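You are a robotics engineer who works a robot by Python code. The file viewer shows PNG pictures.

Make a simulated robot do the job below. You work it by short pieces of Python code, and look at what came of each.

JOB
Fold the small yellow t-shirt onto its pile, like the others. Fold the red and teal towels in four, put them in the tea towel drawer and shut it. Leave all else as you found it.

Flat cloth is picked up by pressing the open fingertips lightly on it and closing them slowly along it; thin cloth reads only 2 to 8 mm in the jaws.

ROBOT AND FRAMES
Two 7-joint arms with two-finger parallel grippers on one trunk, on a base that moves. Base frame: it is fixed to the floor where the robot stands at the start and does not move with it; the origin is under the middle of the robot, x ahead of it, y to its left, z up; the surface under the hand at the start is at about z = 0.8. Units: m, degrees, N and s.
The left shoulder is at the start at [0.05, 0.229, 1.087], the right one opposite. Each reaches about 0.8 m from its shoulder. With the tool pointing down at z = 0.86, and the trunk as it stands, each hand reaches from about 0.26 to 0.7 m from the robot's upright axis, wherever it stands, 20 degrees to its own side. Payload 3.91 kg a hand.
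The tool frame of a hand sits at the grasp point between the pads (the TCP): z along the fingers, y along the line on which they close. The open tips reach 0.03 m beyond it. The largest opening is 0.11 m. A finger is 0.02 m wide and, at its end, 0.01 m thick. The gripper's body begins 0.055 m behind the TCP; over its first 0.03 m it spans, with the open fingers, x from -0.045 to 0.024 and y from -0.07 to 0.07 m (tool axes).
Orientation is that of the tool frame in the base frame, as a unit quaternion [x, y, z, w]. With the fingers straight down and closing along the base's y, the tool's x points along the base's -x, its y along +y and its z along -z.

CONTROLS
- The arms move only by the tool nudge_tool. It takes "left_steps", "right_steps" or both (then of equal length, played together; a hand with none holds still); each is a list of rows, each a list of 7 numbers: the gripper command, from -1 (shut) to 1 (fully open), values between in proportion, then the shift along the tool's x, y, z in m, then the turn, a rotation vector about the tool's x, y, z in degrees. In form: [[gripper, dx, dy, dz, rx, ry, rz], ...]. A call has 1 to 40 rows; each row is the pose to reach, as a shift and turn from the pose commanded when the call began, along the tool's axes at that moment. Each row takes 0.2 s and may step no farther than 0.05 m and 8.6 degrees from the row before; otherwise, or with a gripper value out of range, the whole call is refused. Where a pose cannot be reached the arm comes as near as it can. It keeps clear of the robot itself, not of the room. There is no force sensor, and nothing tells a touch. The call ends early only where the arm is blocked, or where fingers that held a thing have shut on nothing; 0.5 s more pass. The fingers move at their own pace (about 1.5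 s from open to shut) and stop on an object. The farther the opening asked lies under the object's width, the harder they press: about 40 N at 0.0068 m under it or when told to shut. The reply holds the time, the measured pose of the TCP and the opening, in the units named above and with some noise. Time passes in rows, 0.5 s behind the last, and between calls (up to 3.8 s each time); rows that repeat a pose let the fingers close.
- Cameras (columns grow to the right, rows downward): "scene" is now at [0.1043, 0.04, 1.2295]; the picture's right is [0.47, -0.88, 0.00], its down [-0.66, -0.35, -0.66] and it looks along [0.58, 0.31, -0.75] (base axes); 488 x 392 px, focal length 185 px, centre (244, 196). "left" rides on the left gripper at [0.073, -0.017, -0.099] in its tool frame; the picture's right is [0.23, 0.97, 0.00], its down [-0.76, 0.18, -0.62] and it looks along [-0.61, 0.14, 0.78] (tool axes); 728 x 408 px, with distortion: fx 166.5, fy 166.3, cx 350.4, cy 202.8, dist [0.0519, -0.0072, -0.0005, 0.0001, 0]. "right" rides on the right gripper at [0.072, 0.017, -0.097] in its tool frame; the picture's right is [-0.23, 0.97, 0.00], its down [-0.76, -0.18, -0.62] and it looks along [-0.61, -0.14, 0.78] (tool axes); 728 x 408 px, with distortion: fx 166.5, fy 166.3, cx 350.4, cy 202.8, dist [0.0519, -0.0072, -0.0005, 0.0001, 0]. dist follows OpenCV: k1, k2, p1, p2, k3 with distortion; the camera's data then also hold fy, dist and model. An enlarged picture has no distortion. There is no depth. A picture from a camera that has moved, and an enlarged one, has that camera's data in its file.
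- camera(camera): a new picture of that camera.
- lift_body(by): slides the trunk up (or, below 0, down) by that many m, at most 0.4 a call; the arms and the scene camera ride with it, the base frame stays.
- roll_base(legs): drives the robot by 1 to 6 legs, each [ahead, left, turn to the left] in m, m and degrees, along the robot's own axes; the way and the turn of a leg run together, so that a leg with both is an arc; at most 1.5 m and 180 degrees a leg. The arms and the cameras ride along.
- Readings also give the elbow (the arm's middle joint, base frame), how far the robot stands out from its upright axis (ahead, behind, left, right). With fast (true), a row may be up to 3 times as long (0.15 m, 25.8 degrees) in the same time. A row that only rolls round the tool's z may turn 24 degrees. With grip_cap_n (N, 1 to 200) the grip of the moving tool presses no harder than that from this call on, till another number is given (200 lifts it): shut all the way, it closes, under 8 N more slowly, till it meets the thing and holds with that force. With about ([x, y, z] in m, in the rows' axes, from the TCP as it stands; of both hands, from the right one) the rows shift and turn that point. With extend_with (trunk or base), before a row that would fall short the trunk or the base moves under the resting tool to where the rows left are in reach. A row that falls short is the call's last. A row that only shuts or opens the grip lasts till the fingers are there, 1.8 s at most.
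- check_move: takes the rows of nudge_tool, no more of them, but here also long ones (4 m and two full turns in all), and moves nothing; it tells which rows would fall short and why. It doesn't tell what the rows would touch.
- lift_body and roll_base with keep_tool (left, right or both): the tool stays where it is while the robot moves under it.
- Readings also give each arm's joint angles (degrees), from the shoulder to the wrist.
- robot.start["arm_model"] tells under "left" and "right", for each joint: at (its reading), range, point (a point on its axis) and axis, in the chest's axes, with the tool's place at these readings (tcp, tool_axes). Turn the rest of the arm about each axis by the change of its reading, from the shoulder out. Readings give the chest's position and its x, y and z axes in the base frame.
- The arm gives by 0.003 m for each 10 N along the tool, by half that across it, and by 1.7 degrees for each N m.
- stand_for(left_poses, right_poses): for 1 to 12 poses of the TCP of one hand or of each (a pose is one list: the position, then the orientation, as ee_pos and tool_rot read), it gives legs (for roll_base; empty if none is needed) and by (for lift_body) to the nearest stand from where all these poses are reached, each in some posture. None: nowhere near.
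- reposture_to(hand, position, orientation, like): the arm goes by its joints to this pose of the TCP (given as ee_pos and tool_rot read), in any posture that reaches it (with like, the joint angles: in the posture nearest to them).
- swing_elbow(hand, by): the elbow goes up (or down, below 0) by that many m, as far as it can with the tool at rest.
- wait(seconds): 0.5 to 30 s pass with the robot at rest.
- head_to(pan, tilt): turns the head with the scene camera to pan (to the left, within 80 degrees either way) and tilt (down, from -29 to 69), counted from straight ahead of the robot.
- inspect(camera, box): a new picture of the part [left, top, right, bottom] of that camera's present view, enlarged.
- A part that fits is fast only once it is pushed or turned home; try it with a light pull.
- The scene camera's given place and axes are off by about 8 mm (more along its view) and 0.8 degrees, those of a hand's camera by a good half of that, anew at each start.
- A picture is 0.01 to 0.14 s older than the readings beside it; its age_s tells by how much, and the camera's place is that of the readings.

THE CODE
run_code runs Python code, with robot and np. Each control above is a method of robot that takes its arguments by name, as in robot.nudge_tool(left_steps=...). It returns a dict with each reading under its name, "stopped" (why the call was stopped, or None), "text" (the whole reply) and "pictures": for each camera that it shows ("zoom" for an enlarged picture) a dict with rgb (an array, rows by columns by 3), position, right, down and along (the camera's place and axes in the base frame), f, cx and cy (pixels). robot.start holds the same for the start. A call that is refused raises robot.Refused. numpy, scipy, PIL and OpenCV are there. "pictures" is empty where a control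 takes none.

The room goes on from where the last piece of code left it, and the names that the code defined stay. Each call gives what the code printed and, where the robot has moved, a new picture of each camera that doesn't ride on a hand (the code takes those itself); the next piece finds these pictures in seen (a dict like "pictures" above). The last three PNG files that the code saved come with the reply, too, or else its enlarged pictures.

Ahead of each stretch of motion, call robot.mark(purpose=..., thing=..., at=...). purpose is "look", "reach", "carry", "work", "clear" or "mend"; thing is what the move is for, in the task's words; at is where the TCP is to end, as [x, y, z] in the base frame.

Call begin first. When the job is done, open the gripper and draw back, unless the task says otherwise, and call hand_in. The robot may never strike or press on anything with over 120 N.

Request:
begin()

```text
The code runs in /workdir/runs/start0.
time: 0.0
left_ee_pos: [0.2894, 0.3931, 0.9437]
left_tool_rot: [0.004, 1.0, -0.002, 0.004]
left_gripper_width: 0.11
left_joint angles: [-46.7, 81.2, 60.3, 130.2, 93.9, -103.6, 33.2]
left_elbow: [0.035, 0.5381, 1.0601]
right_ee_pos: [0.4171, 0.0234, 0.9374]
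right_tool_rot: [0.003, 1.0, -0.002, 0.001]
right_gripper_width: 0.11
right_joint angles: [90.3, 11.0, -83.2, 93.4, -89.3, 97.0, -97.2]
right_elbow: [0.3578, -0.269, 1.092]
trunk travel left (down, up): [-0.307, 0.196]
robot x, y, heading: [0.0021, 0.0005, -0.0]
stands out: [0.46, 0.3, 0.6, 0.32]
chest position: [-0.0001, 0.0001, 1.0874]
chest axes: [[1.0, 0.0, 0.0], [0.0, 1.0, 0.0], [0.0, 0.0, 1.0]]
head pan, tilt: [28.1, 48.8]
at 0 s; pictures: scene
```

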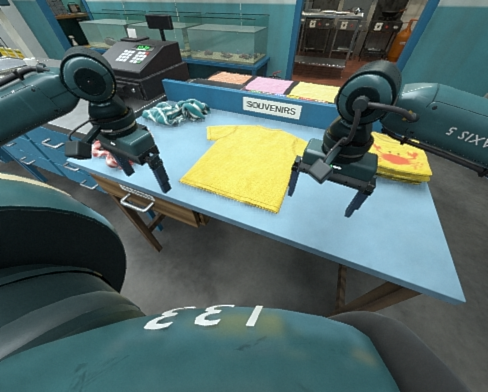

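```python
import numpy as np, cv2, json
from PIL import Image
print(robot.start.keys())
print({k:v for k,v in robot.start.items() if k not in ('pictures','text')})
p=robot.start['pictures']['scene']
print({k:v for k,v in p.items() if k!='rgb'})
def save(p,name,scale=1):
    im=Image.fromarray(p['rgb'] if isinstance(p,dict) else p)
    if scale!=1: im=im.resize((int(im.width*scale),int(im.height*scale)),Image.LANCZOS)
    im.save(name)
save(p,'s0.png',3)
l=robot.camera(camera='left'); r=robot.camera(camera='right')
save(l['pictures']['left'],'l0.png',2); save(r['pictures']['right'],'r0.png',2)
print({k:v for k,v in l['pictures']['left'].items() if k!='rgb'})
```

```text
dict_keys(['stopped', 'text', 'time', 'left_ee_pos', 'left_tool_rot', 'left_gripper_width', 'left_joint angles', 'left_elbow', 'right_ee_pos', 'right_tool_rot', 'right_gripper_width', 'right_joint angles', 'right_elbow', 'trunk travel left (down, up)', 'robot x, y, heading', 'stands out', 'chest position', 'chest axes', 'head pan, tilt', 'pictures', 'arm_model'])
{'stopped': None, 'time': 0.0, 'left_ee_pos': [0.2894, 0.3931, 0.9437], 'left_tool_rot': [0.004, 1.0, -0.002, 0.004], 'left_gripper_width': 0.11, 'left_joint angles': [-46.7, 81.2, 60.3, 130.2, 93.9, -103.6, 33.2], 'left_elbow': [0.035, 0.5381, 1.0601], 'right_ee_pos': [0.4171, 0.0234, 0.9374], 'right_tool_rot': [0.003, 1.0, -0.002, 0.001], 'right_gripper_width': 0.11, 'right_joint angles': [90.3, 11.0, -83.2, 93.4, -89.3, 97.0, -97.2], 'right_elbow': [0.3578, -0.269, 1.092], 'trunk travel left (down, up)': [-0.307, 0.196], 'robot x, y, heading': [0.0021, 0.0005, -0.0], 'stands out': [0.46, 0.3, 0.6, 0.32], 'chest position': [-0.0001, 0.0001, 1.0874], 'chest axes': [[1.0, 0.0, 0.0], [0.0, 1.0, 0.0], [0.0, 0.0, 1.0]], 'head pan, tilt': [28.1, 48.8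], 'arm_model': {'left': {'at': [-46.66, 81.24, 60.29, 130.22, 93.95, -103.61, 33.22], 'range': [[-66.0, 170.0], [-23.0, 147.0], [-147.0, 147.0], [2.0, 144.0], [-164.0, 164.0], [-115.0, 115.0], [-172.0, 172.0]], 'point': [[0.05, 0.1646, 0.0], [0.05, 0.229, 0.0], [0.0397, 0.3209, -0.0097], [0.035, 0.538, -0.0278], [0.1233, 0.5033, -0.0032], [0.2881, 0.3936, 0.0462], [0.2884, 0.3935, -0.0088]], 'axis': [[0.0, -1.0, 0.0], [0.6863, 0.0, -0.7273], [0.1107, -0.9883, 0.1045], [0.2399, -0.0755, -0.9679], [-0.8079, 0.5373, -0.2422], [-0.5535, -0.8328, -0.0012], [-0.0065, 0.0029, 1.0]], 'slides': [False, False, False, False, False, False, False], 'tcp': [0.2893, 0.3931, -0.1438], 'tool_axes': [[-1.0, 0.0069, -0.0065], [0.0069, 1.0, -0.0029], [0.0065, -0.0029, -1.0]]}, 'right': {'at': [90.35, 11.04, -83.24, 93.43, -89.33, 96.97, -97.25], 'range': [[-66.0, 170.0], [-23.0, 147.0], [-147.0, 147.0], [2.0, 144.0], [-164.0, 164.0], [-115.0, 115.0], [-172.0, 172.0]], 'point': [[0.05, -0.1646, 0.0], [0.05, -0.229, 0.0], [0.1413, -0.2468, 0.0006], [0.358, -0.2689, 0.0042], [0.3904, -0.177, 0.0159], [0.417, 0.0238, 0.04], [0.4171, 0.0236, -0.015]], 'axis': [[0.0, -1.0, 0.0], [0.0061, 0.0, -1.0], [0.9815, -0.1915, 0.006], [-0.0286, -0.1156, 0.9929], [0.1304, 0.9844, 0.1184], [-0.9913, 0.1315, -0.0014], [0.001, -0.0032, -1.0]], 'slides': [False, False, False, False, False, False, False], 'tcp': [0.4172, 0.0232, -0.15], 'tool_axes': [[-1.0, 0.0054, -0.001], [0.0054, 1.0, -0.0032], [0.001, -0.0032, -1.0]]}}}
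{'position': array([0.1043, 0.04  , 1.2295]), 'right': array([ 0.4704, -0.8825,  0.    ]), 'down': array([-0.6641, -0.354 , -0.6585]), 'along': array([ 0.5811,  0.3098, -0.7525]), 'f': 185.0, 'cx': 244.0, 'cy': 196.0, 'age_s': 0.108}
{'position': array([0.215 , 0.3766, 1.0414]), 'right': array([-0.2202,  0.9755, -0.0034]), 'down': array([0.7598, 0.1738, 0.6265]), 'along': array([ 0.6118,  0.1353, -0.7794]), 'f': 166.5, 'cx': 350.4, 'cy': 202.8, 'fy': 166.3, 'dist': array([ 0.0519, -0.0072, -0.0005,  0.0001,  0.    ]), 'model': 'radial', 'age_s': 0.097}
at 0 s; pictures: s0.png, l0.png, r0.png
```

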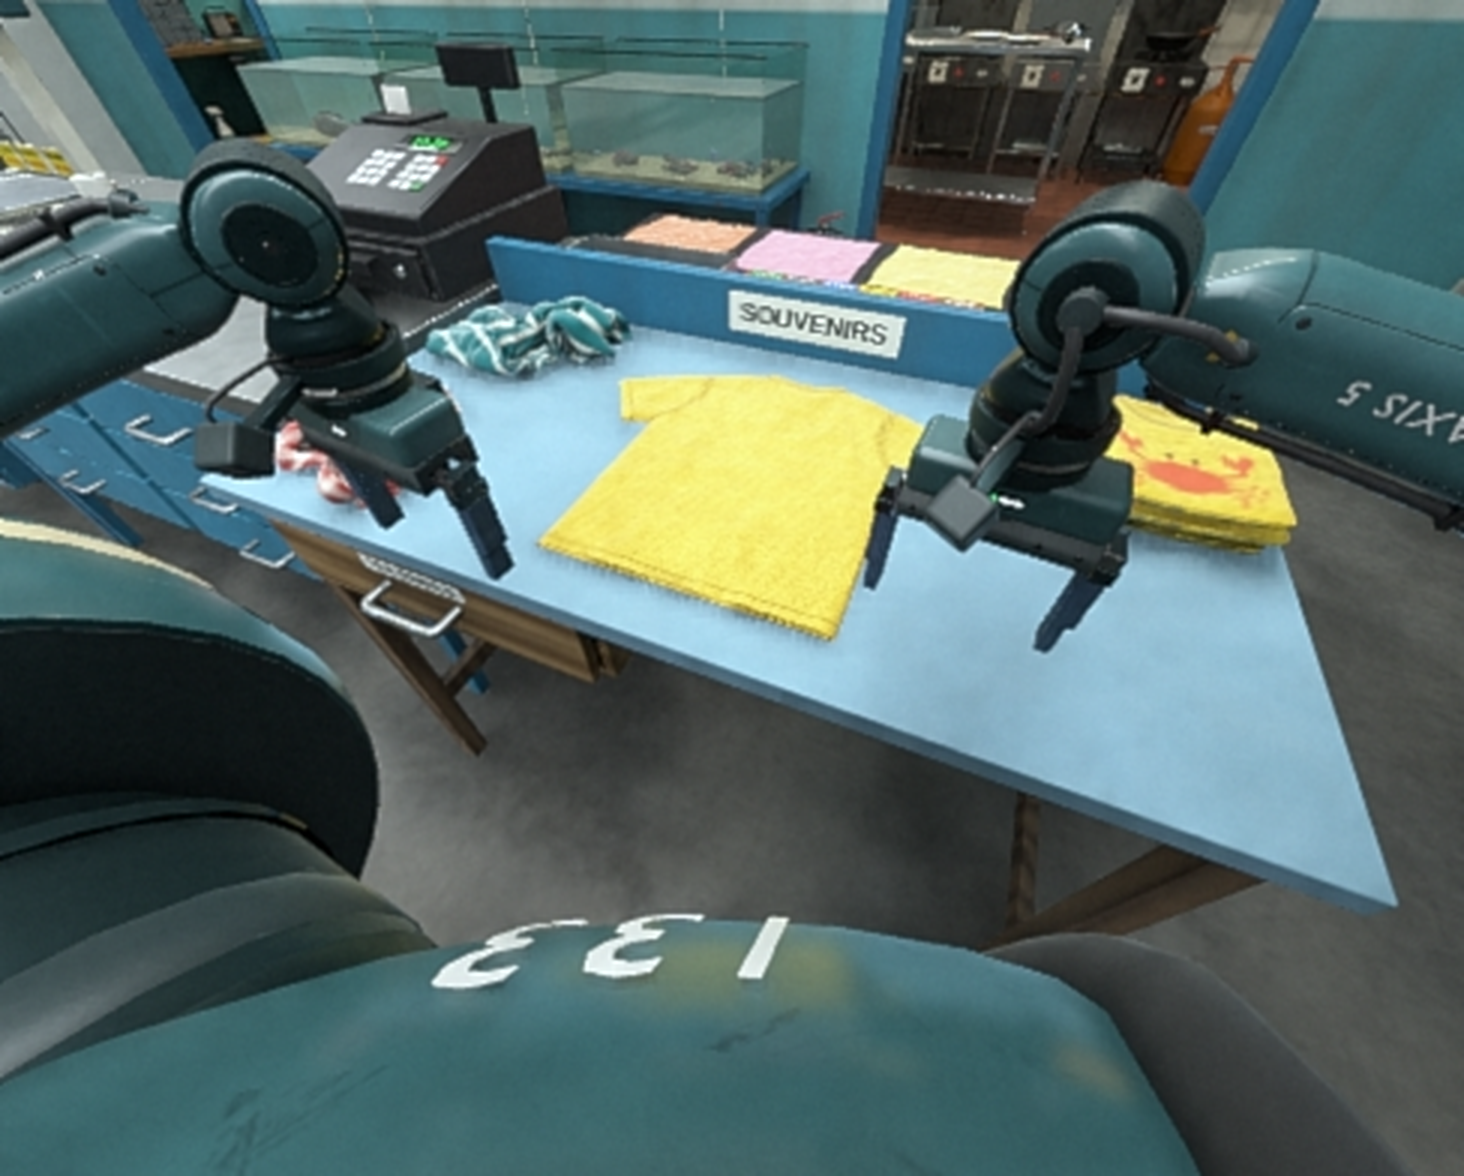

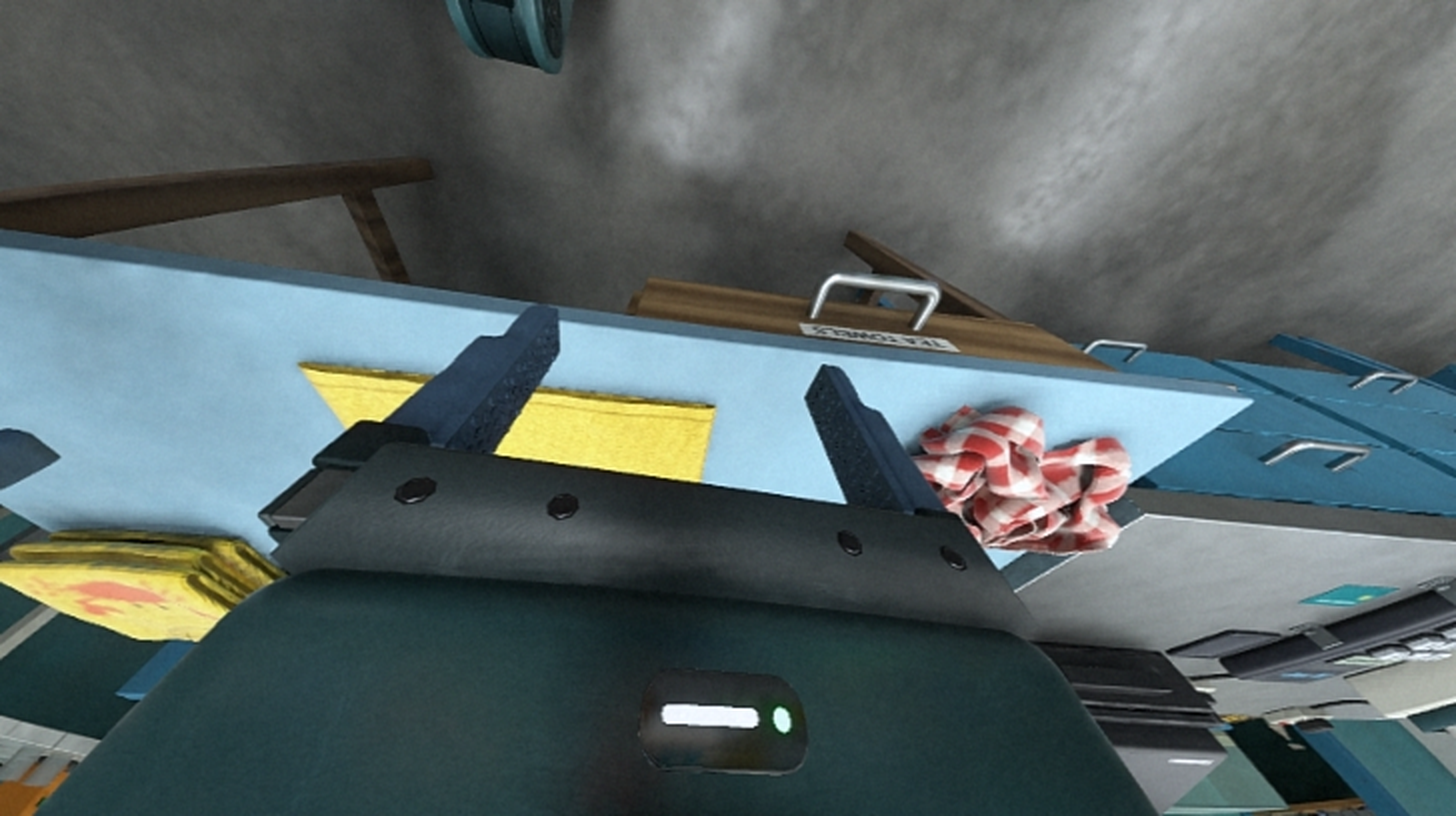

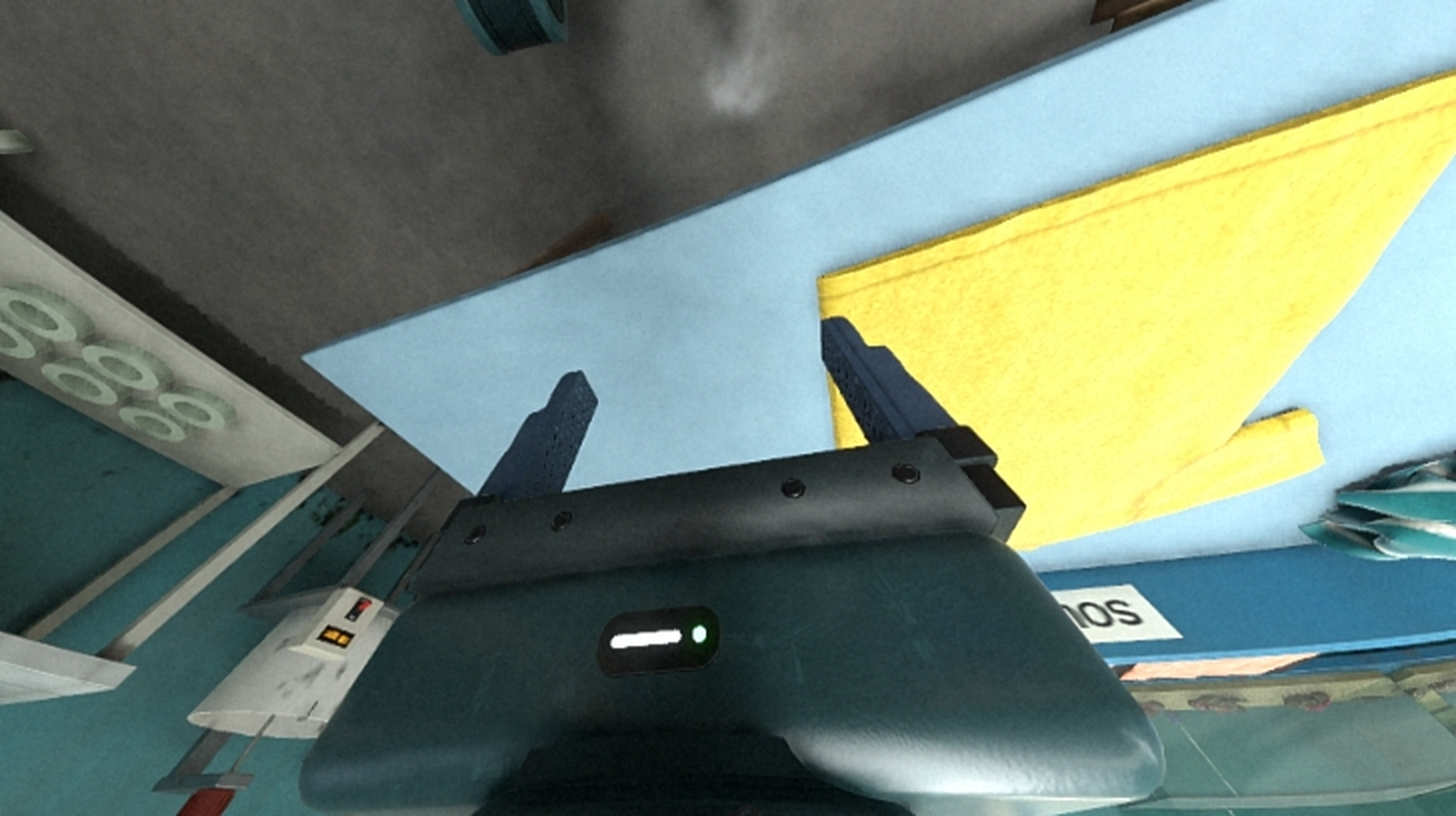

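```python
def zoom(cam,box,name):
    z=robot.inspect(camera=cam,box=list(box))['pictures']['zoom']
    save(z,name); return z
z1=zoom('scene',[350,110,450,200],'z1.png')
z2=zoom('scene',[165,105,325,225],'z2.png')
z3=zoom('left',[0,235,160,345],'z3.png')
print(z1['rgb'].shape,{k:v for k,v in z1.items() if k!='rgb'})
```

```text
(392, 488, 3) {'position': array([0.1043, 0.04  , 1.2295]), 'right': array([ 0.4704, -0.8825,  0.    ]), 'down': array([-0.6641, -0.354 , -0.6585]), 'along': array([ 0.5811,  0.3098, -0.7525]), 'f': 806.0, 'cx': -435.5, 'cy': 374.6, 'age_s': 0.108}
at 0 s; pictures: z1.png, z2.png, z3.png
```

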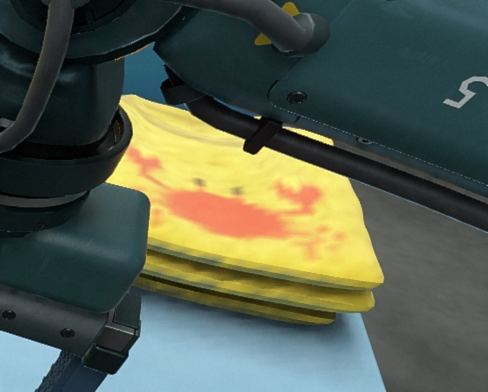

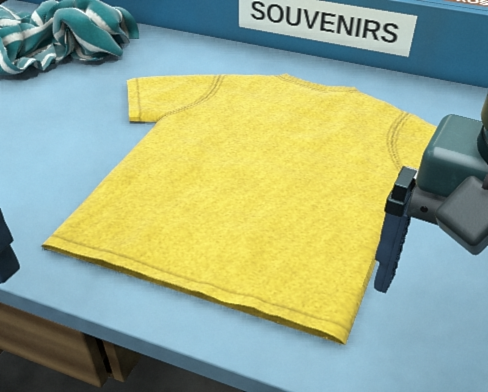

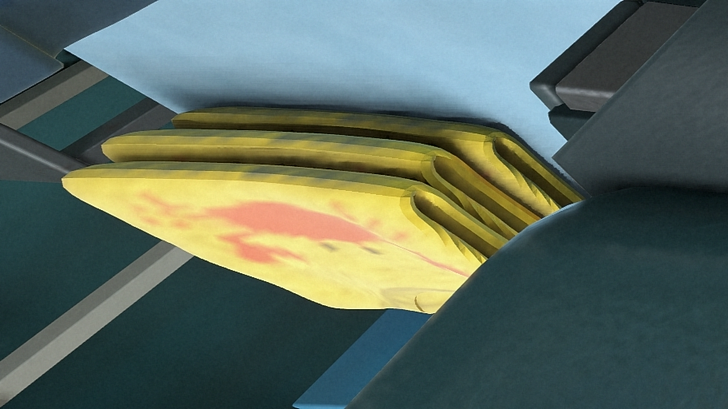

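```python
z1=zoom('scene',[180,55,350,125],'z1.png')
z2=zoom('scene',[125,80,225,140],'z2.png')
z3=zoom('left',[380,120,620,300],'z3.png')
```

```text
at 0 s; pictures: z1.png, z2.png, z3.png
```

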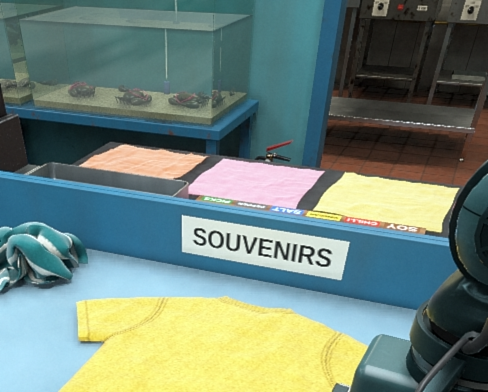

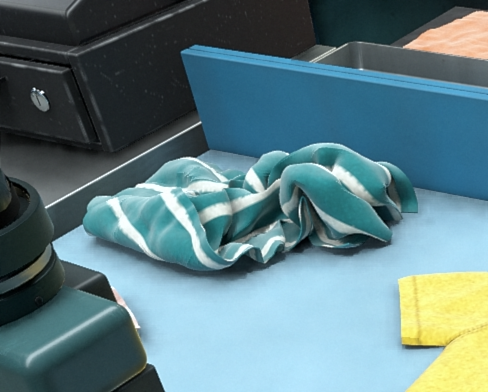

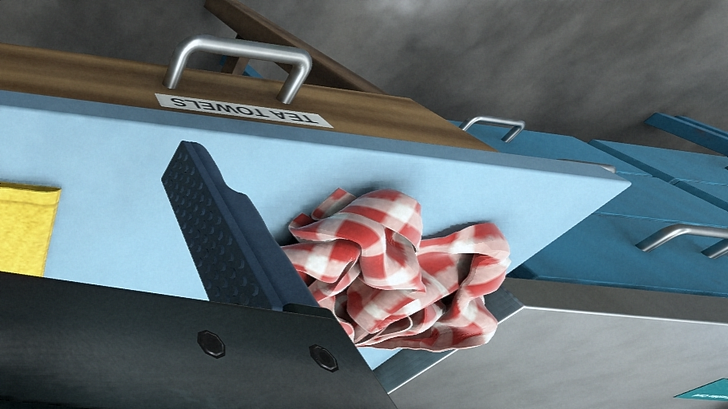

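```python
from scipy.spatial.transform import Rotation as Rot
def Kmat(p): return np.array([[p['f'],0,p['cx']],[0,p.get('fy',p['f']),p['cy']],[0,0,1.]])
def Rcam(p):
    R=np.array([p['right'],p['down'],p['along']],float).T
    u,s,vt=np.linalg.svd(R); return u@vt
def ray(p,u,v):
    if p.get('dist') is not None:
        n=cv2.undistortPointsIter(np.array([[[u,v]]],float),Kmat(p),np.array(p['dist'],float),None,None,(cv2.TERM_CRITERIA_COUNT|cv2.TERM_CRITERIA_EPS,100,1e-9))[0,0]
    else: n=np.array([(u-p['cx'])/p['f'],(v-p['cy'])/p.get('fy',p['f'])])
    d=Rcam(p)@np.array([n[0],n[1],1.]); return np.array(p['position'],float),d/np.linalg.norm(d)
def onz(p,u,v,z):
    o,d=ray(p,u,v); return o+d*(z-o[2])/d[2]
def proj(p,X):
    X=np.atleast_2d(np.array(X,float)); c=(X-np.array(p['position']))@Rcam(p)
    x=c[:,0]/c[:,2]; y=c[:,1]/c[:,2]
    if p.get('dist') is not None:
        k1,k2,p1,p2,k3=p['dist']; r2=x*x+y*y; f=1+k1*r2+k2*r2**2+k3*r2**3
        bad=r2>6.5
        x,y=x*f+2*p1*x*y+p2*(r2+2*x*x), y*f+p1*(r2+2*y*y)+2*p2*x*y
        x[bad]=1e3
    uv=np.stack([x*p['f']+p['cx'],y*p.get('fy',p['f'])+p['cy']],1)
    uv[c[:,2]<=0]=-1e4
    return uv
def tri(obs):
    A=np.zeros((3,3));b=np.zeros(3);rs=[]
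    for p,u,v in obs:
        o,d=ray(p,u,v); M=np.eye(3)-np.outer(d,d); A+=M;b+=M@o; rs.append((o,M))
    X=np.linalg.solve(A,b); return X.round(4),[round(float(np.linalg.norm(M@(X-o))),4) for o,M in rs]
def top(p,name,x0,x1,y0,y1,z=0.8,ppm=1000,grid=0.05,pts=None):
    # up = +x, left = +y
    W=int((y1-y0)*ppm);H=int((x1-x0)*ppm)
    yy,xx=np.meshgrid(y1-(np.arange(W)+.5)/ppm,x1-(np.arange(H)+.5)/ppm)
    uv=proj(p,np.stack([xx.ravel(),yy.ravel(),np.full(xx.size,z)],1)).astype(np.float32)
    im=cv2.remap(np.ascontiguousarray(p['rgb']),uv[:,0].reshape(H,W),uv[:,1].reshape(H,W),cv2.INTER_CUBIC)
    if grid:
        ov=im.copy()
        for x in np.arange(np.ceil(x0/grid)*grid,x1,grid):
            r=int((x1-x)*ppm); cv2.line(ov,(0,r),(W,r),(0,0,0),1); cv2.putText(im,'%.2f'%x,(2,r-2),0,0.45,(255,0,255),1);cv2.putText(ov,'%.2f'%x,(2,r-2),0,0.45,(255,0,255),1)
        for y in np.arange(np.ceil(y0/grid)*grid,y1,grid):
            c=int((y1-y)*ppm); cv2.line(ov,(c,0),(c,H),(0,0,0),1); cv2.putText(im,'%.2f'%y,(c+2,12),0,0.4,(255,0,255),1);cv2.putText(ov,'%.2f'%y,(c+2,12),0,0.4,(255,0,255),1)
        im=cv2.addWeighted(im,0.75,ov,0.25,0)
    for q in (pts or []):
        cv2.circle(im,(int((y1-q[1])*ppm),int((x1-q[0])*ppm)),4,(255,0,0),1)
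    if name: Image.fromarray(im).save(name)
    return im
S0=robot.start['pictures']['scene'];L0=l['pictures']['left'];R0=r['pictures']['right']
print('hem R',tri([(S0,835/3,639/3),(L0,300/2,364/2),(R0,819/2,277/2)]))
print('hem L',tri([(S0,538/3,545/3),(L0,716/2,406/2)]))
print('table near R',tri([(S0,1396/3,905/3),(R0,303/2,357/2)]))
print('table near L',tri([(S0,201/3,481/3),(L0,1253/2,400/2)]))
print('sleeve L',tri([(S0,621/3,381/3),(R0,1325/2,462/2)]))
top(S0,'t0.png',0.2,1.0,-0.45,0.95,0.8)
```

```text
hem R (array([0.4306, 0.0991, 0.8024]), [0.0059, 0.0021, 0.0047])
hem L (array([0.3892, 0.4291, 0.8098]), [0.004, 0.004])
table near R (array([ 0.4231, -0.3559,  0.7559]), [0.002, 0.002])
table near L (array([0.3392, 1.1461, 0.6647]), [0.0013, 0.0013])
sleeve L (array([0.7582, 0.5895, 0.7799]), [0.0013, 0.0013])
at 0 s; pictures: t0.png
```

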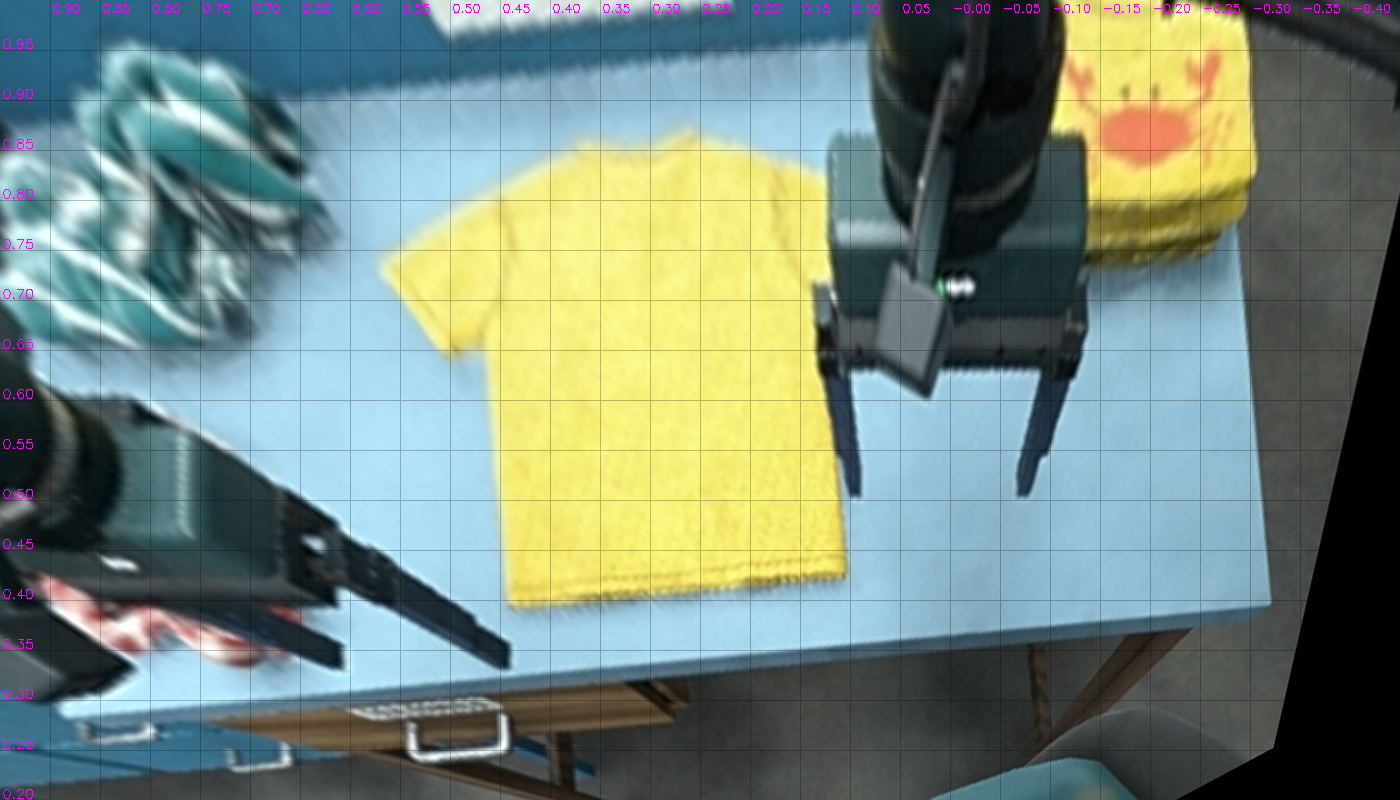

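```python
zp=zoom('scene',[350,110,450,200],'z1.png')
zl=zoom('left',[0,235,160,345],'z3.png')
print('pile top near right',tri([(zp,383,280),(zl,63,181)]))
print('pile mid near right',tri([(zp,374,295),(zl,103,145)]))
print('pile bot near right',tri([(zp,335,317),(zl,173,120)]))
print('eye R',tri([(zp,237,191),(zl,336,249)]))
print('eye L',tri([(zp,200,183),(zl,371,250)]))
for z in (0.85,0.86,0.87):
    print(z,onz(zl,63,181,z).round(3),onz(zl,413,192,z).round(3),onz(zp,383,280,z).round(3),onz(zp,122,96,z).round(3))
for u,v in [(145,315),(200,307),(250,306),(320,315),(360,313),(410,340),(125,270),(120,240),(100,215)]:
    print((u,v),onz(S0,u,v,0.8).round(3),onz(S0,u,v,0.7).round(3))
print('wheel',tri([(L0,275,35),(R0,250,26)]), onz(L0,262,33,0.08), onz(R0,258,25,0.08))
print('handle',tri([(S0,364/3,607/3),(L0,936/2,288/2)]),tri([(S0,432/3,634/3),(L0,832/2,277/2)]))
a=top(L0,None,0.2,0.7,-0.4,1.0,0.8);b=top(R0,None,0.2,0.9,-0.4,1.0,0.8)
Image.fromarray(np.vstack([a,b])).save('t1.png')
```

```text
pile top near right (array([ 0.7355, -0.2615,  0.8567]), [0.0019, 0.0019])
pile mid near right (array([ 0.7376, -0.2673,  0.8385]), [0.0017, 0.0017])
pile bot near right (array([ 0.7383, -0.2582,  0.8165]), [0.0016, 0.0016])
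eye R (array([ 0.8082, -0.1751,  0.8556]), [0.0029, 0.0029])
eye L (array([ 0.7998, -0.1483,  0.8581]), [0.0019, 0.0019])
0.85 [ 0.76  -0.289  0.85 ] [ 0.728 -0.093  0.85 ] [ 0.743 -0.266  0.85 ] [ 0.926 -0.089  0.85 ]
0.86 [ 0.731 -0.255  0.86 ] [ 0.701 -0.068  0.86 ] [ 0.726 -0.258  0.86 ] [ 0.904 -0.085  0.86 ]
0.87 [ 0.703 -0.22   0.87 ] [ 0.674 -0.044  0.87 ] [ 0.709 -0.25   0.87 ] [ 0.882 -0.082  0.87 ]
(145, 315) [0.069 0.242 0.8  ] [0.06 0.29 0.7 ]
(200, 307) [0.131 0.155 0.8  ] [0.137 0.182 0.7  ]
(250, 306) [0.18  0.067 0.8  ] [0.198 0.073 0.7  ]
(320, 315) [ 0.231 -0.062  0.8  ] [ 0.261 -0.086  0.7  ]
(360, 313) [ 0.272 -0.132  0.8  ] [ 0.311 -0.172  0.7  ]
(410, 340) [ 0.269 -0.217  0.8  ] [ 0.308 -0.277  0.7  ]
(125, 270) [0.11  0.351 0.8  ] [0.111 0.423 0.7  ]
(120, 240) [0.155 0.426 0.8  ] [0.167 0.516 0.7  ]
(100, 215) [0.181 0.543 0.8  ] [0.199 0.66  0.7  ]
wheel (array([0.2422, 0.075 , 0.6522]), [0.1689, 0.1689]) [0.20545539 0.01201338 0.08      ] [ 0.15180471 -0.28131662  0.08      ]
handle (array([0.2733, 0.6205, 0.718 ]), [0.0067, 0.0067]) (array([0.2835, 0.5197, 0.7178]), [0.0068, 0.0068])
at 0 s; pictures: z1.png, z3.png, t1.png
```

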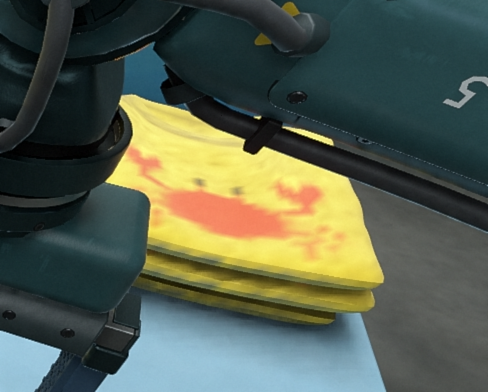

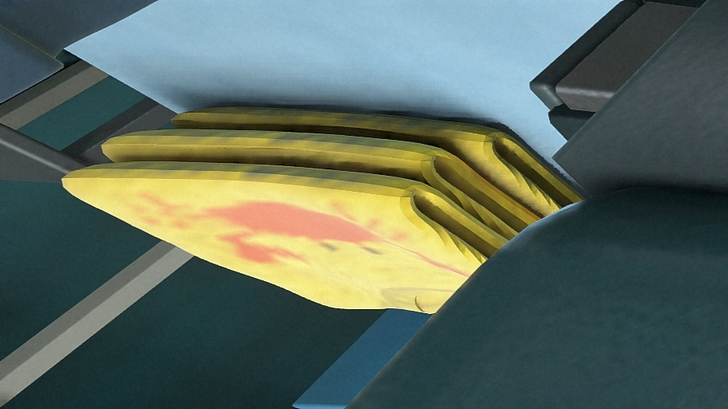

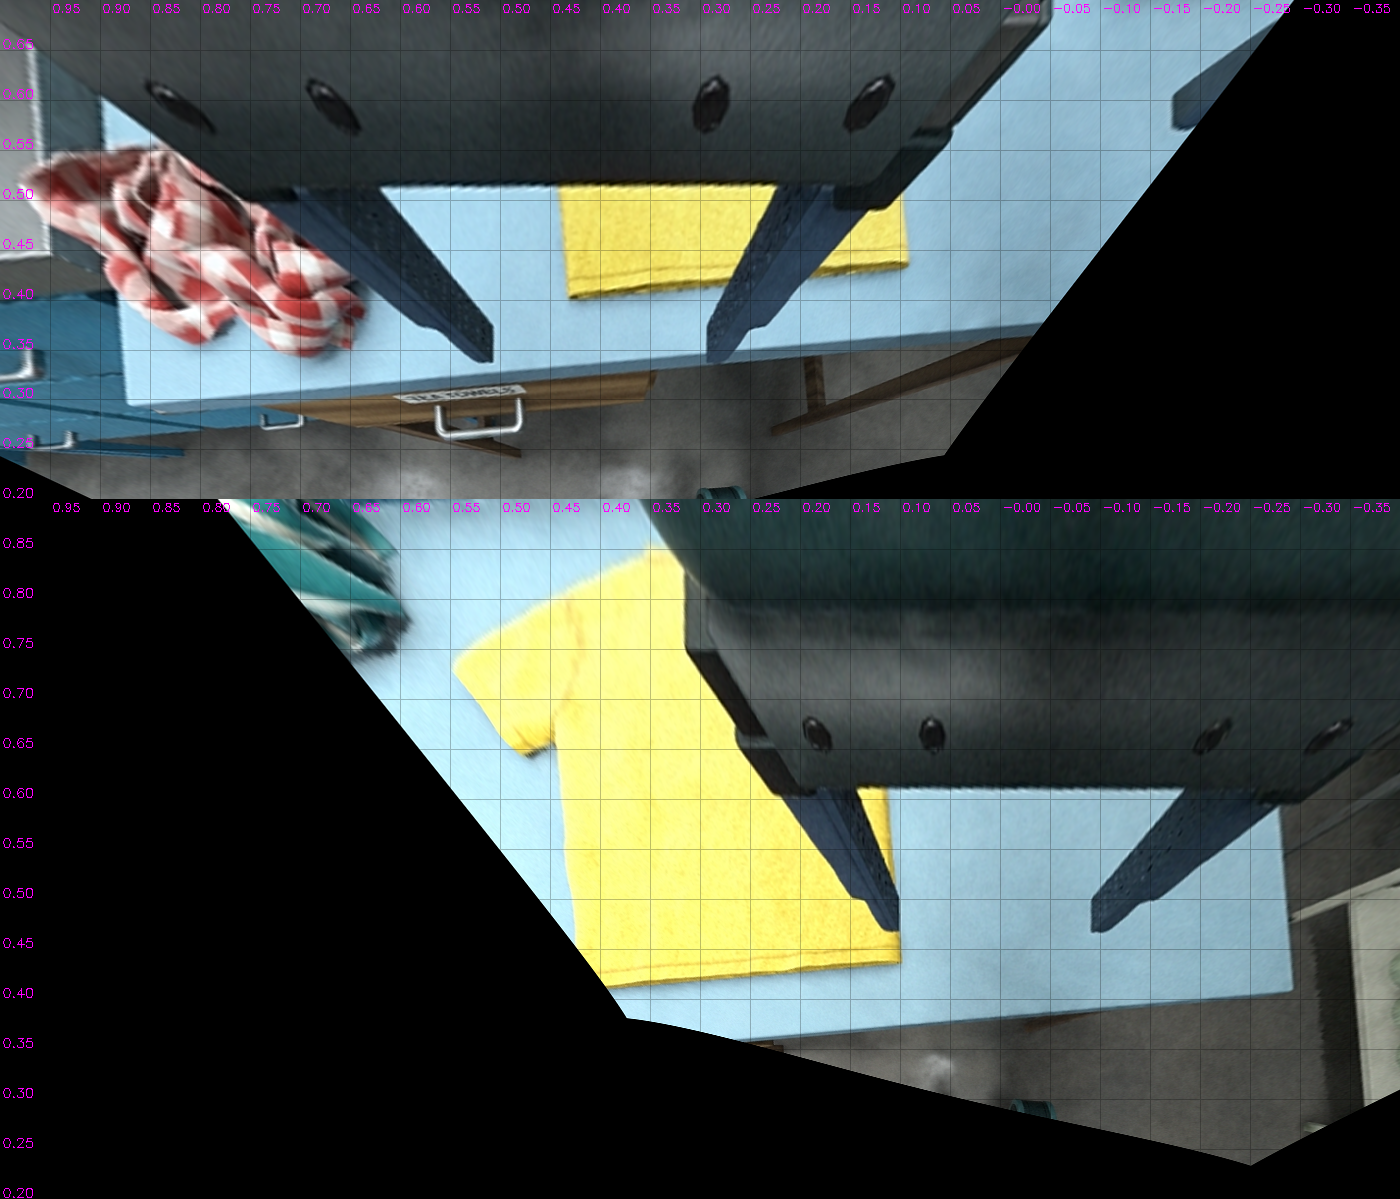

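```python
from scipy.optimize import least_squares
from scipy.spatial.transform import Slerp
AM=robot.start['arm_model']
def fk(h,q):
    m=AM[h]; R=np.eye(3); t=np.zeros(3); pts=[]
    for i in range(7):
        p=np.array(m['point'][i]); ax=np.array(m['axis'][i]); ax=ax/np.linalg.norm(ax)
        pts.append(R@p+t)
        Ri=cv2.Rodrigues(ax*np.radians(q[i]-m['at'][i]))[0]
        t=R@(p-Ri@p)+t; R=R@Ri
    return R@np.array(m['tcp'])+t, R@np.array(m['tool_axes']).T, pts
def ik(h,p,R,q0,w=0.0005):
    m=AM[h]; lo=np.array(m['range'])[:,0]+2; hi=np.array(m['range'])[:,1]-2
    q0=np.clip(q0,lo+.01,hi-.01)
    def f(q):
        P,Q,_=fk(h,q)
        return np.r_[P-p,0.2*cv2.Rodrigues(Q@R.T)[0].ravel(),w*np.radians(q-q0)]
    s=least_squares(f,q0,bounds=(lo,hi),x_scale=50,max_nfev=60)
    return s.x,np.linalg.norm(s.fun[:6])
R_DOWN=np.diag([-1.,1,-1])
TH=np.radians(5.1); O=np.array([0.347,0.267,0.])
RT=Rot.from_euler('z',TH).as_matrix()
def W(a,b,z): return O+RT@np.array([a,b,z])
def T(p): return RT.T@(np.array(p)-O)
def ori(yaw=0,pitch=0,roll=0):
    # table frame: yaw about z first; then pitch>0: fingers point to +a; roll>0: fingers point to +b
    return RT@Rot.from_euler('x',roll,degrees=True).as_matrix()@Rot.from_euler('y',-pitch,degrees=True).as_matrix()@Rot.from_euler('z',yaw,degrees=True).as_matrix()@R_DOWN
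print(RT.T@ori(0,30,0)[:,2],RT.T@ori(0,0,30)[:,2])
def tik(h,stand,tip,o,q0):
    # stand (a,b,heading rel. table,chest z); tip position in table frame
    Rb=Rot.from_euler('z',TH+np.radians(stand[2])).as_matrix(); c=W(stand[0],stand[1],stand[3])
    R=ori(*o); p=W(*tip)-0.03*R[:,2]
    q,e=ik(h,Rb.T@(p-c),Rb.T@R,np.array(q0,float))
    pts=[T(Rb@x+c) for x in fk(h,q)[2]]
    return q,e,pts
def segd(p1,p2,p3,p4):
    s=np.linspace(0,1,25)[:,None]; A=p1+(p2-p1)*s;B=p3+(p4-p3)*s
    return np.linalg.norm(A[:,None]-B[None],axis=2).min()
def armdist(a,ta,b,tb):
    A=[a[1],a[3],a[5],np.array(ta)];B=[b[1],b[3],b[5],np.array(tb)]
    return min(segd(A[i],A[i+1],B[j],B[j+1]) for i in range(3) for j in range(3))
QL=AM['left']['at'];QR=AM['right']['at']
print('upper',np.linalg.norm(np.array(AM['left']['point'][3])-AM['left']['point'][1]),'fore',np.linalg.norm(np.array(AM['left']['point'][3])-AM['left']['point'][5]))
for nm,(u,v) in dict(hemR=(835,639),hemL=(538,545),slvTop=(621,381),slvBot=(622,420),pit=(650,421),neckL=(775,375),neckR=(845,390)).items():
    print(nm,T(onz(S0,u/3,v/3,0.803)).round(3))
for st in [(-0.21,0,0,1.087),(-0.21,0,0,1.17)]:
    print(st)
    ql,qr=QL,QR
    for (tl,ol,tr,orr) in [((0.39,0.25,0.8),(0,20,0),(0.085,0.15,0.8),(0,0,0)),((0.39,0.09,0.95),(0,30,0),(0.085,0.09,0.86),(0,0,15)),((0.39,-0.07,0.82),(0,35,20),(0.085,0.03,0.82),(0,0,35))]:
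        ql,el,pl=tik('left',st,tl,ol,ql); qr,er,pr=tik('right',st,tr,orr,qr)
        print(ql.round(),round(el,3),pl[3].round(2),qr.round(),round(er,3),pr[3].round(2),round(armdist(pl,tl,pr,tr),3))
```

```text
[ 5.00000000e-01 -4.46858827e-19 -8.66025404e-01] [ 1.52993969e-18  5.00000000e-01 -8.66025404e-01]
upper 0.31061043124788973 fore 0.3006442582189123
hemR [ 0.061 -0.174  0.803]
hemL [0.056 0.161 0.803]
slvTop [0.4   0.259 0.803]
slvBot [0.308 0.203 0.803]
pit [0.321 0.166 0.803]
neckL [0.508 0.05  0.803]
neckR [ 0.507 -0.061  0.803]
(-0.21, 0, 0, 1.087)
[-64. 145.  35.  90.  97. -35.  49.] 0.025 [0.08 0.4  1.19] [  76.  -12.  -91.   91. -104.   92.  -78.] 0.0 [ 0.13 -0.15  1.01] 0.217
[-64. 145.  66. 101.  80. -56.  69.] 0.05 [0.08 0.39 1.2 ] [  75.    9.  -81.  116. -104.   88.  -76.] 0.0 [ 0.14 -0.26  1.01] 0.211
[-64. 145.  55. 115.  58. -41.  81.] 0.229 [0.08 0.39 1.19] [  55.   35.  -75.  131. -115.   68.  -91.] 0.0 [ 0.06 -0.39  0.94] 0.214
(-0.21, 0, 0, 1.17)
[ 37.  20. -23.  77.  25. -86.  17.] 0.0 [0.03 0.33 0.95] [  72.  -12. -102.   85. -107.   81.  -79.] 0.0 [ 0.12 -0.14  1.07] 0.157
[ 56.  14. -46.  89.  28. -98.  44.] 0.0 [0.1  0.29 1.01] [  74.   10.  -95.  113. -111.   75.  -76.] 0.0 [ 0.14 -0.26  1.08] 0.184
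[ 64. -18. -83.  41.  22. -80.  60.] 0.0 [0.1  0.11 1.05] [  60.   36.  -95.  123. -123.   50.  -90.] 0.0 [ 0.07 -0.39  1.04] 0.126
at 0 s; pictures: none, as the robot has not moved
```

```python
def pose(rd,h): return np.array(rd[h+'_ee_pos']),Rot.from_quat(rd[h+'_tool_rot']).as_matrix()
def tipcorners(rd,h):
    p,R=pose(rd,h); w=rd[h+'_gripper_width']/2
    return np.array([p+R@np.array([x,s*y,0.03]) for s in(1,-1) for x,y in((0.01,w),(-0.01,w),(-0.01,w+.01),(0.01,w+.01))])
def mark_img(p,pts,name,scale=2,col=(255,0,0)):
    im=cv2.resize(np.ascontiguousarray(p['rgb']),None,fx=scale,fy=scale,interpolation=cv2.INTER_CUBIC)
    for u,v in proj(p,pts): cv2.circle(im,(int(round(u*scale)),int(round(v*scale))),2,col,-1)
    if name: Image.fromarray(im).save(name)
    return im
zr=robot.inspect(camera='scene',box=[275,160,375,230])['pictures']['zoom']
zl2=robot.inspect(camera='scene',box=[105,145,195,215])['pictures']['zoom']
mark_img(zr,tipcorners(robot.start,'right'),'a.png');mark_img(zl2,tipcorners(robot.start,'left'),'b.png')
print(proj(zr,tipcorners(robot.start,'right'))*2);print(proj(zl2,tipcorners(robot.start,'left'))*2)
a=mark_img(L0,tipcorners(robot.start,'left'),None)[200:500,400:1000];b=mark_img(R0,tipcorners(robot.start,'right'),None)[200:500,400:1000]
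Image.fromarray(cv2.resize(np.vstack([a,b]),None,fx=2,fy=2)).save('c.png')
```

```text
[[153.64825031 390.69376929]
 [180.58134197 336.80485404]
 [141.48081126 322.85690486]
 [113.70260808 375.98142683]
 [635.17774511 568.04545113]
 [650.75382033 504.52487507]
 [697.50965749 521.20362671]
 [683.18389855 585.726553  ]]
[[313.91901344 337.46899984]
 [382.61408143 286.95841683]
 [353.38204625 273.91740217]
 [284.43846763 323.76857484]
 [666.82912838 501.47609093]
 [731.81555116 442.744405  ]
 [766.31052405 458.13332487]
 [701.76473334 517.71163279]]
at 0 s; pictures: a.png, b.png, c.png
```

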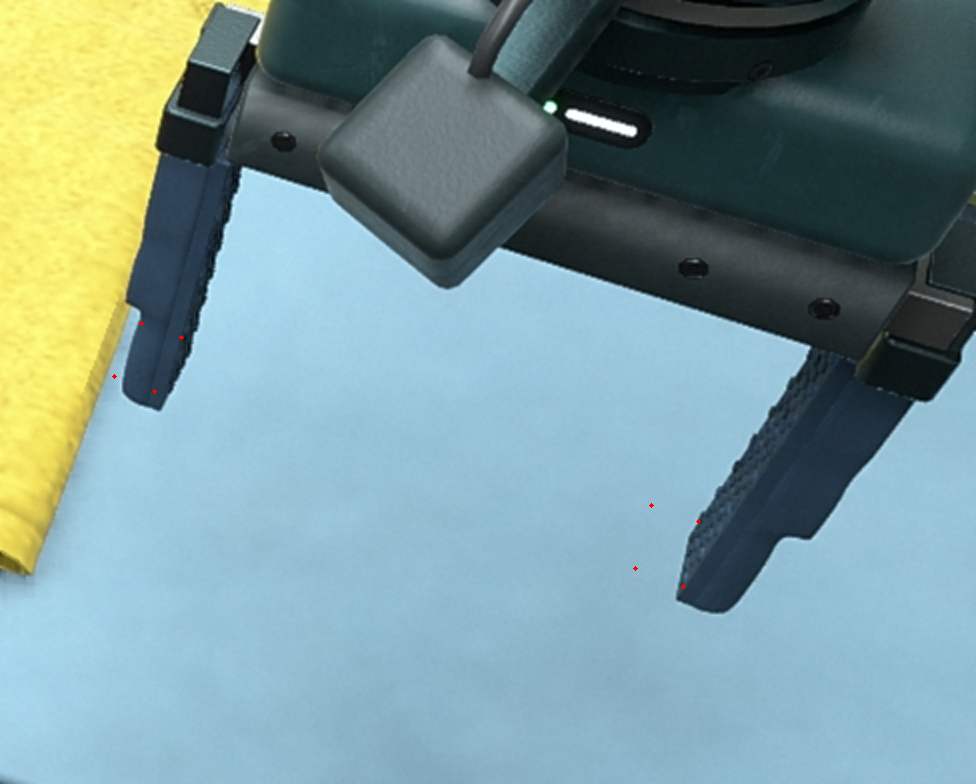

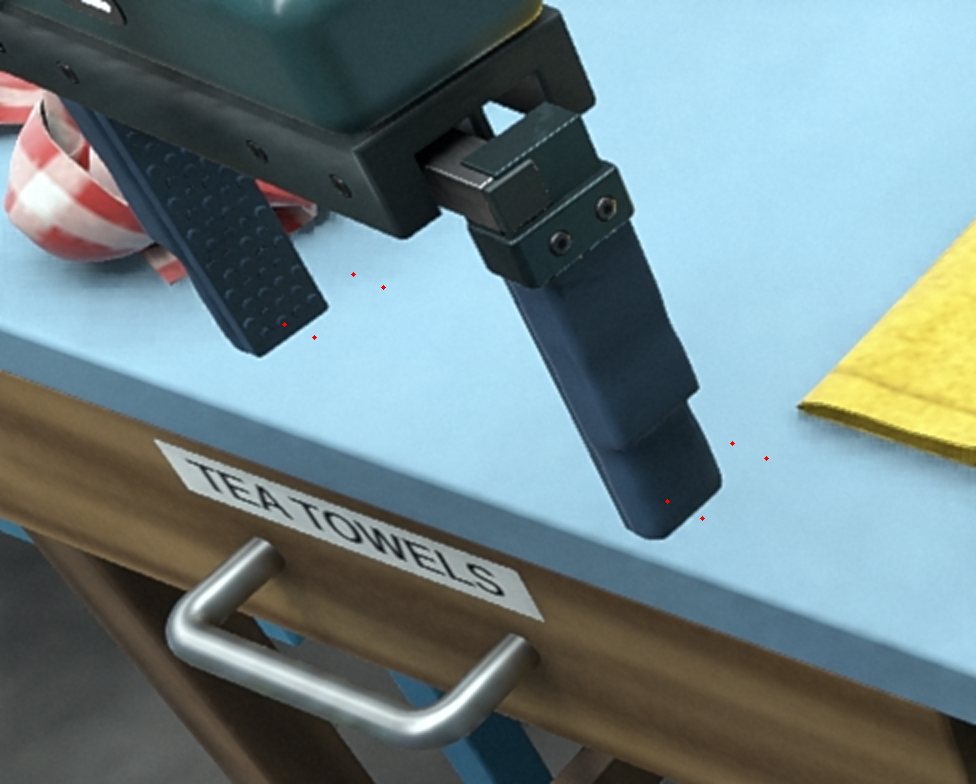

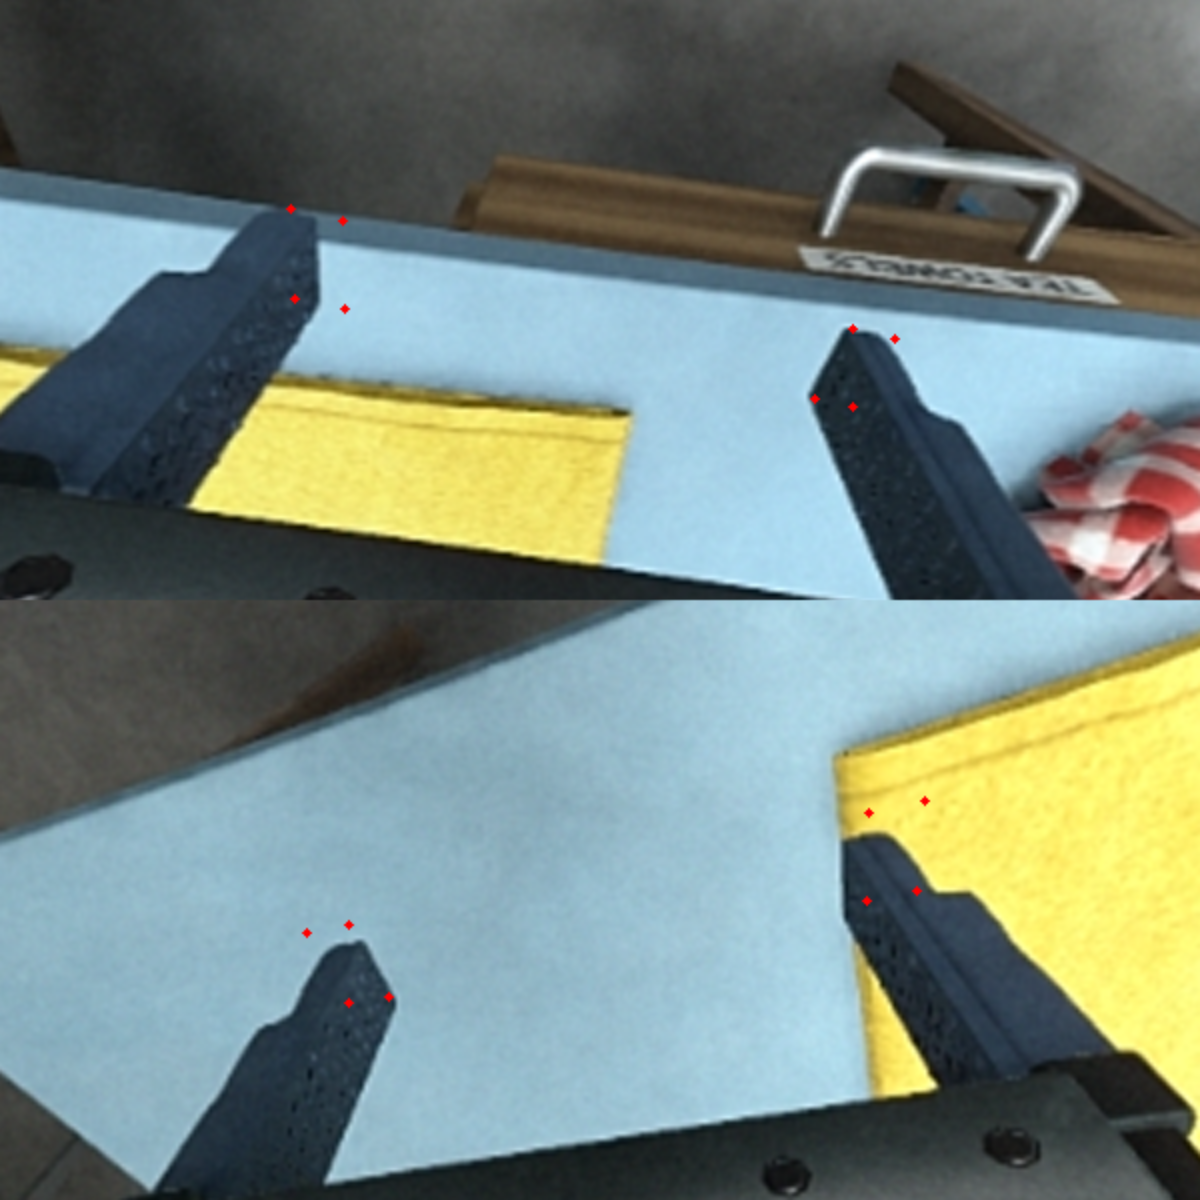

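```python
CAL={k:np.zeros(6) for k in('scene','left','right')}
def corr(p,cam,c=None):
    c=CAL[cam] if c is None else c
    R=Rcam(p); q=dict(p); R2=R@cv2.Rodrigues(np.array(c[3:],float))[0]
    q['position']=np.array(p['position'])+R@c[:3]; q['right'],q['down'],q['along']=R2.T
    return q
rd0=robot.start
tcR=tipcorners(rd0,'right');tcL=tipcorners(rd0,'left')
def cc(u,v): return (u/4+200-.375,v/4+100-.375)
# known points: (pic,cam,hand,X,u,v,sigma)
KN=[(zr,'scene','right',tcR[0],161/2,409/2,2),(zr,'scene','right',tcR[4],677/2,599/2,2),(zr,'scene','right',tcR[5],690/2,535/2,2),
(zl2,'scene','left',tcL[0],260/2,357/2,2),(zl2,'scene','left',tcL[1],328/2,307/2,2),
(L0,'left',None,tcL[4],*cc(316,214),.8),(L0,'left',None,tcL[5],*cc(319,300),.8),(L0,'left',None,tcL[0],*cc(848,327),.8),(L0,'left',None,tcL[1],*cc(810,396),.8),
(R0,'right',None,tcR[4],*cc(362,340),.8),(R0,'right',None,tcR[5],*cc(396,400),.8),(R0,'right',None,tcR[0],*cc(843,240),.8),(R0,'right',None,tcR[1],*cc(845,318),.8)]
PT={'hemL':([(zl2,'scene',798/2,407/2,2),(L0,'left',*cc(631,411),.7)],0.004),
'hemR':([(zr,'scene',34/2,573/2,2),(R0,'right',*cc(833,157),.7),(L0,'left',150,182,.8)],0.004),
'tR':([(S0,'scene',1396/3-.33,905/3-.33,.7),(R0,'right',303/2,357/2,.7)],0),
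'tL':([(S0,'scene',201/3-.33,481/3-.33,1.),(L0,'left',1253/2,400/2,.7)],0),
'slv':([(S0,'scene',621/3-.33,381/3-.33,.7),(R0,'right',1325/2,462/2,.8)],0.004),
'lab1':([(zl2,'scene',154/2,439/2,2),(L0,'left',*cc(1118,303),.7)],None),
'lab2':([(zl2,'scene',543/2,621/2,2),(L0,'left',*cc(800,247),.7)],None),
'p1':([(zp,'scene',383,280,3),(zl,'left',63,181,3)],None),
'e1':([(zp,'scene',237,191,2),(zl,'left',336,249,3)],None),
'e2':([(zp,'scene',200,183,2),(zl,'left',371,250,3)],None)}
def ba(KN,PT):
    names=list(PT); X0=[]
    for n in names:
        o=PT[n][0]
        X0.append(onz(o[0][0],o[0][2],o[0][3],0.8) if PT[n][1] is not None else tri([(a[0],a[2],a[3]) for a in o])[0])
    def un(x):
        return dict(scene=x[:6],left=x[6:12],right=x[12:18]),dict(left=x[18:21],right=x[21:24]),x[24],x[25:].reshape(-1,3)
    def f(x):
        C,H,zt,X=un(x); r=[]
        for p,cam,hand,Xk,u,v,s in KN:
            r+=list((proj(corr(p,cam,C[cam]),Xk+(H[hand] if hand else 0))[0]-[u,v])/s)
        for n,Xp in zip(names,X):
            for p,cam,u,v,s in PT[n][0]:
                r+=list((proj(corr(p,cam,C[cam]),Xp-(H[cam] if cam!='scene' else 0))[0]-[u,v])/s)
            if PT[n][1] is not None: r.append((Xp[2]-zt-PT[n][1])/0.001)
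        r+=list(C['scene']/[.005,.005,.008,.009,.009,.009])+list(C['left']/[.003,.003,.005,.006,.006,.006])+list(C['right']/[.003,.003,.005,.006,.006,.006])+list(H['left']/.0025)+list(H['right']/.0025)
        return np.array(r)
    s=least_squares(f,np.r_[np.zeros(24),0.8,np.ravel(X0)],x_scale=0.01)
    C,H,zt,X=un(s.x); cov=np.linalg.inv(s.jac.T@s.jac)
    print('rms',np.sqrt(np.mean(s.fun**2)).round(2),'max',np.abs(s.fun).max().round(1),'table z',zt.round(4),'+-',np.sqrt(cov[24,24]).round(4))
    for k in C: print(k,(C[k][:3]*1000).round(1),np.degrees(C[k][3:]).round(2))
    print({k:(v*1000).round(1) for k,v in H.items()})
    for n,x in zip(names,X): print(n,x.round(4),T(x).round(4))
    return C,H,zt,dict(zip(names,X))
C,H,zt,X=ba(KN,PT); CAL.update(C)
```

```text
rms 0.52 max 2.4 table z 0.797 +- 0.0029
scene [ 2.  -3.3 19. ] [ 0.27 -0.03 -0.02]
left [2.7 0.5 4.9] [0.02 0.19 0.  ]
right [  1.8  -1.8 -10.4] [-0.04 -0.15 -0.16]
{'left': array([-1. , -0.9, -0.7]), 'right': array([-0.9,  0.5,  1.5])}
hemL [0.3985 0.4337 0.8012] [0.0661 0.1614 0.8012]
hemR [0.4313 0.1035 0.8008] [ 0.0694 -0.1703  0.8008]
tR [ 0.4053 -0.3061  0.797 ] [ 0.0071 -0.576   0.797 ]
tL [0.2956 0.8747 0.797 ] [0.0029 0.6099 0.797 ]
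slv [0.7283 0.5628 0.8011] [0.4061 0.2607 0.8011]
lab1 [0.3164 0.6409 0.7639] [0.0028 0.3751 0.7639]
lab2 [0.3328 0.5031 0.7334] [0.0068 0.2365 0.7334]
p1 [ 0.732  -0.2472  0.855 ] [ 0.3378 -0.5464  0.855 ]
e1 [ 0.8046 -0.1636  0.8536] [ 0.4175 -0.4696  0.8536]
e2 [ 0.7974 -0.1378  0.8558] [ 0.4126 -0.4432  0.8558]
at 0 s; pictures: none, as the robot has not moved
```

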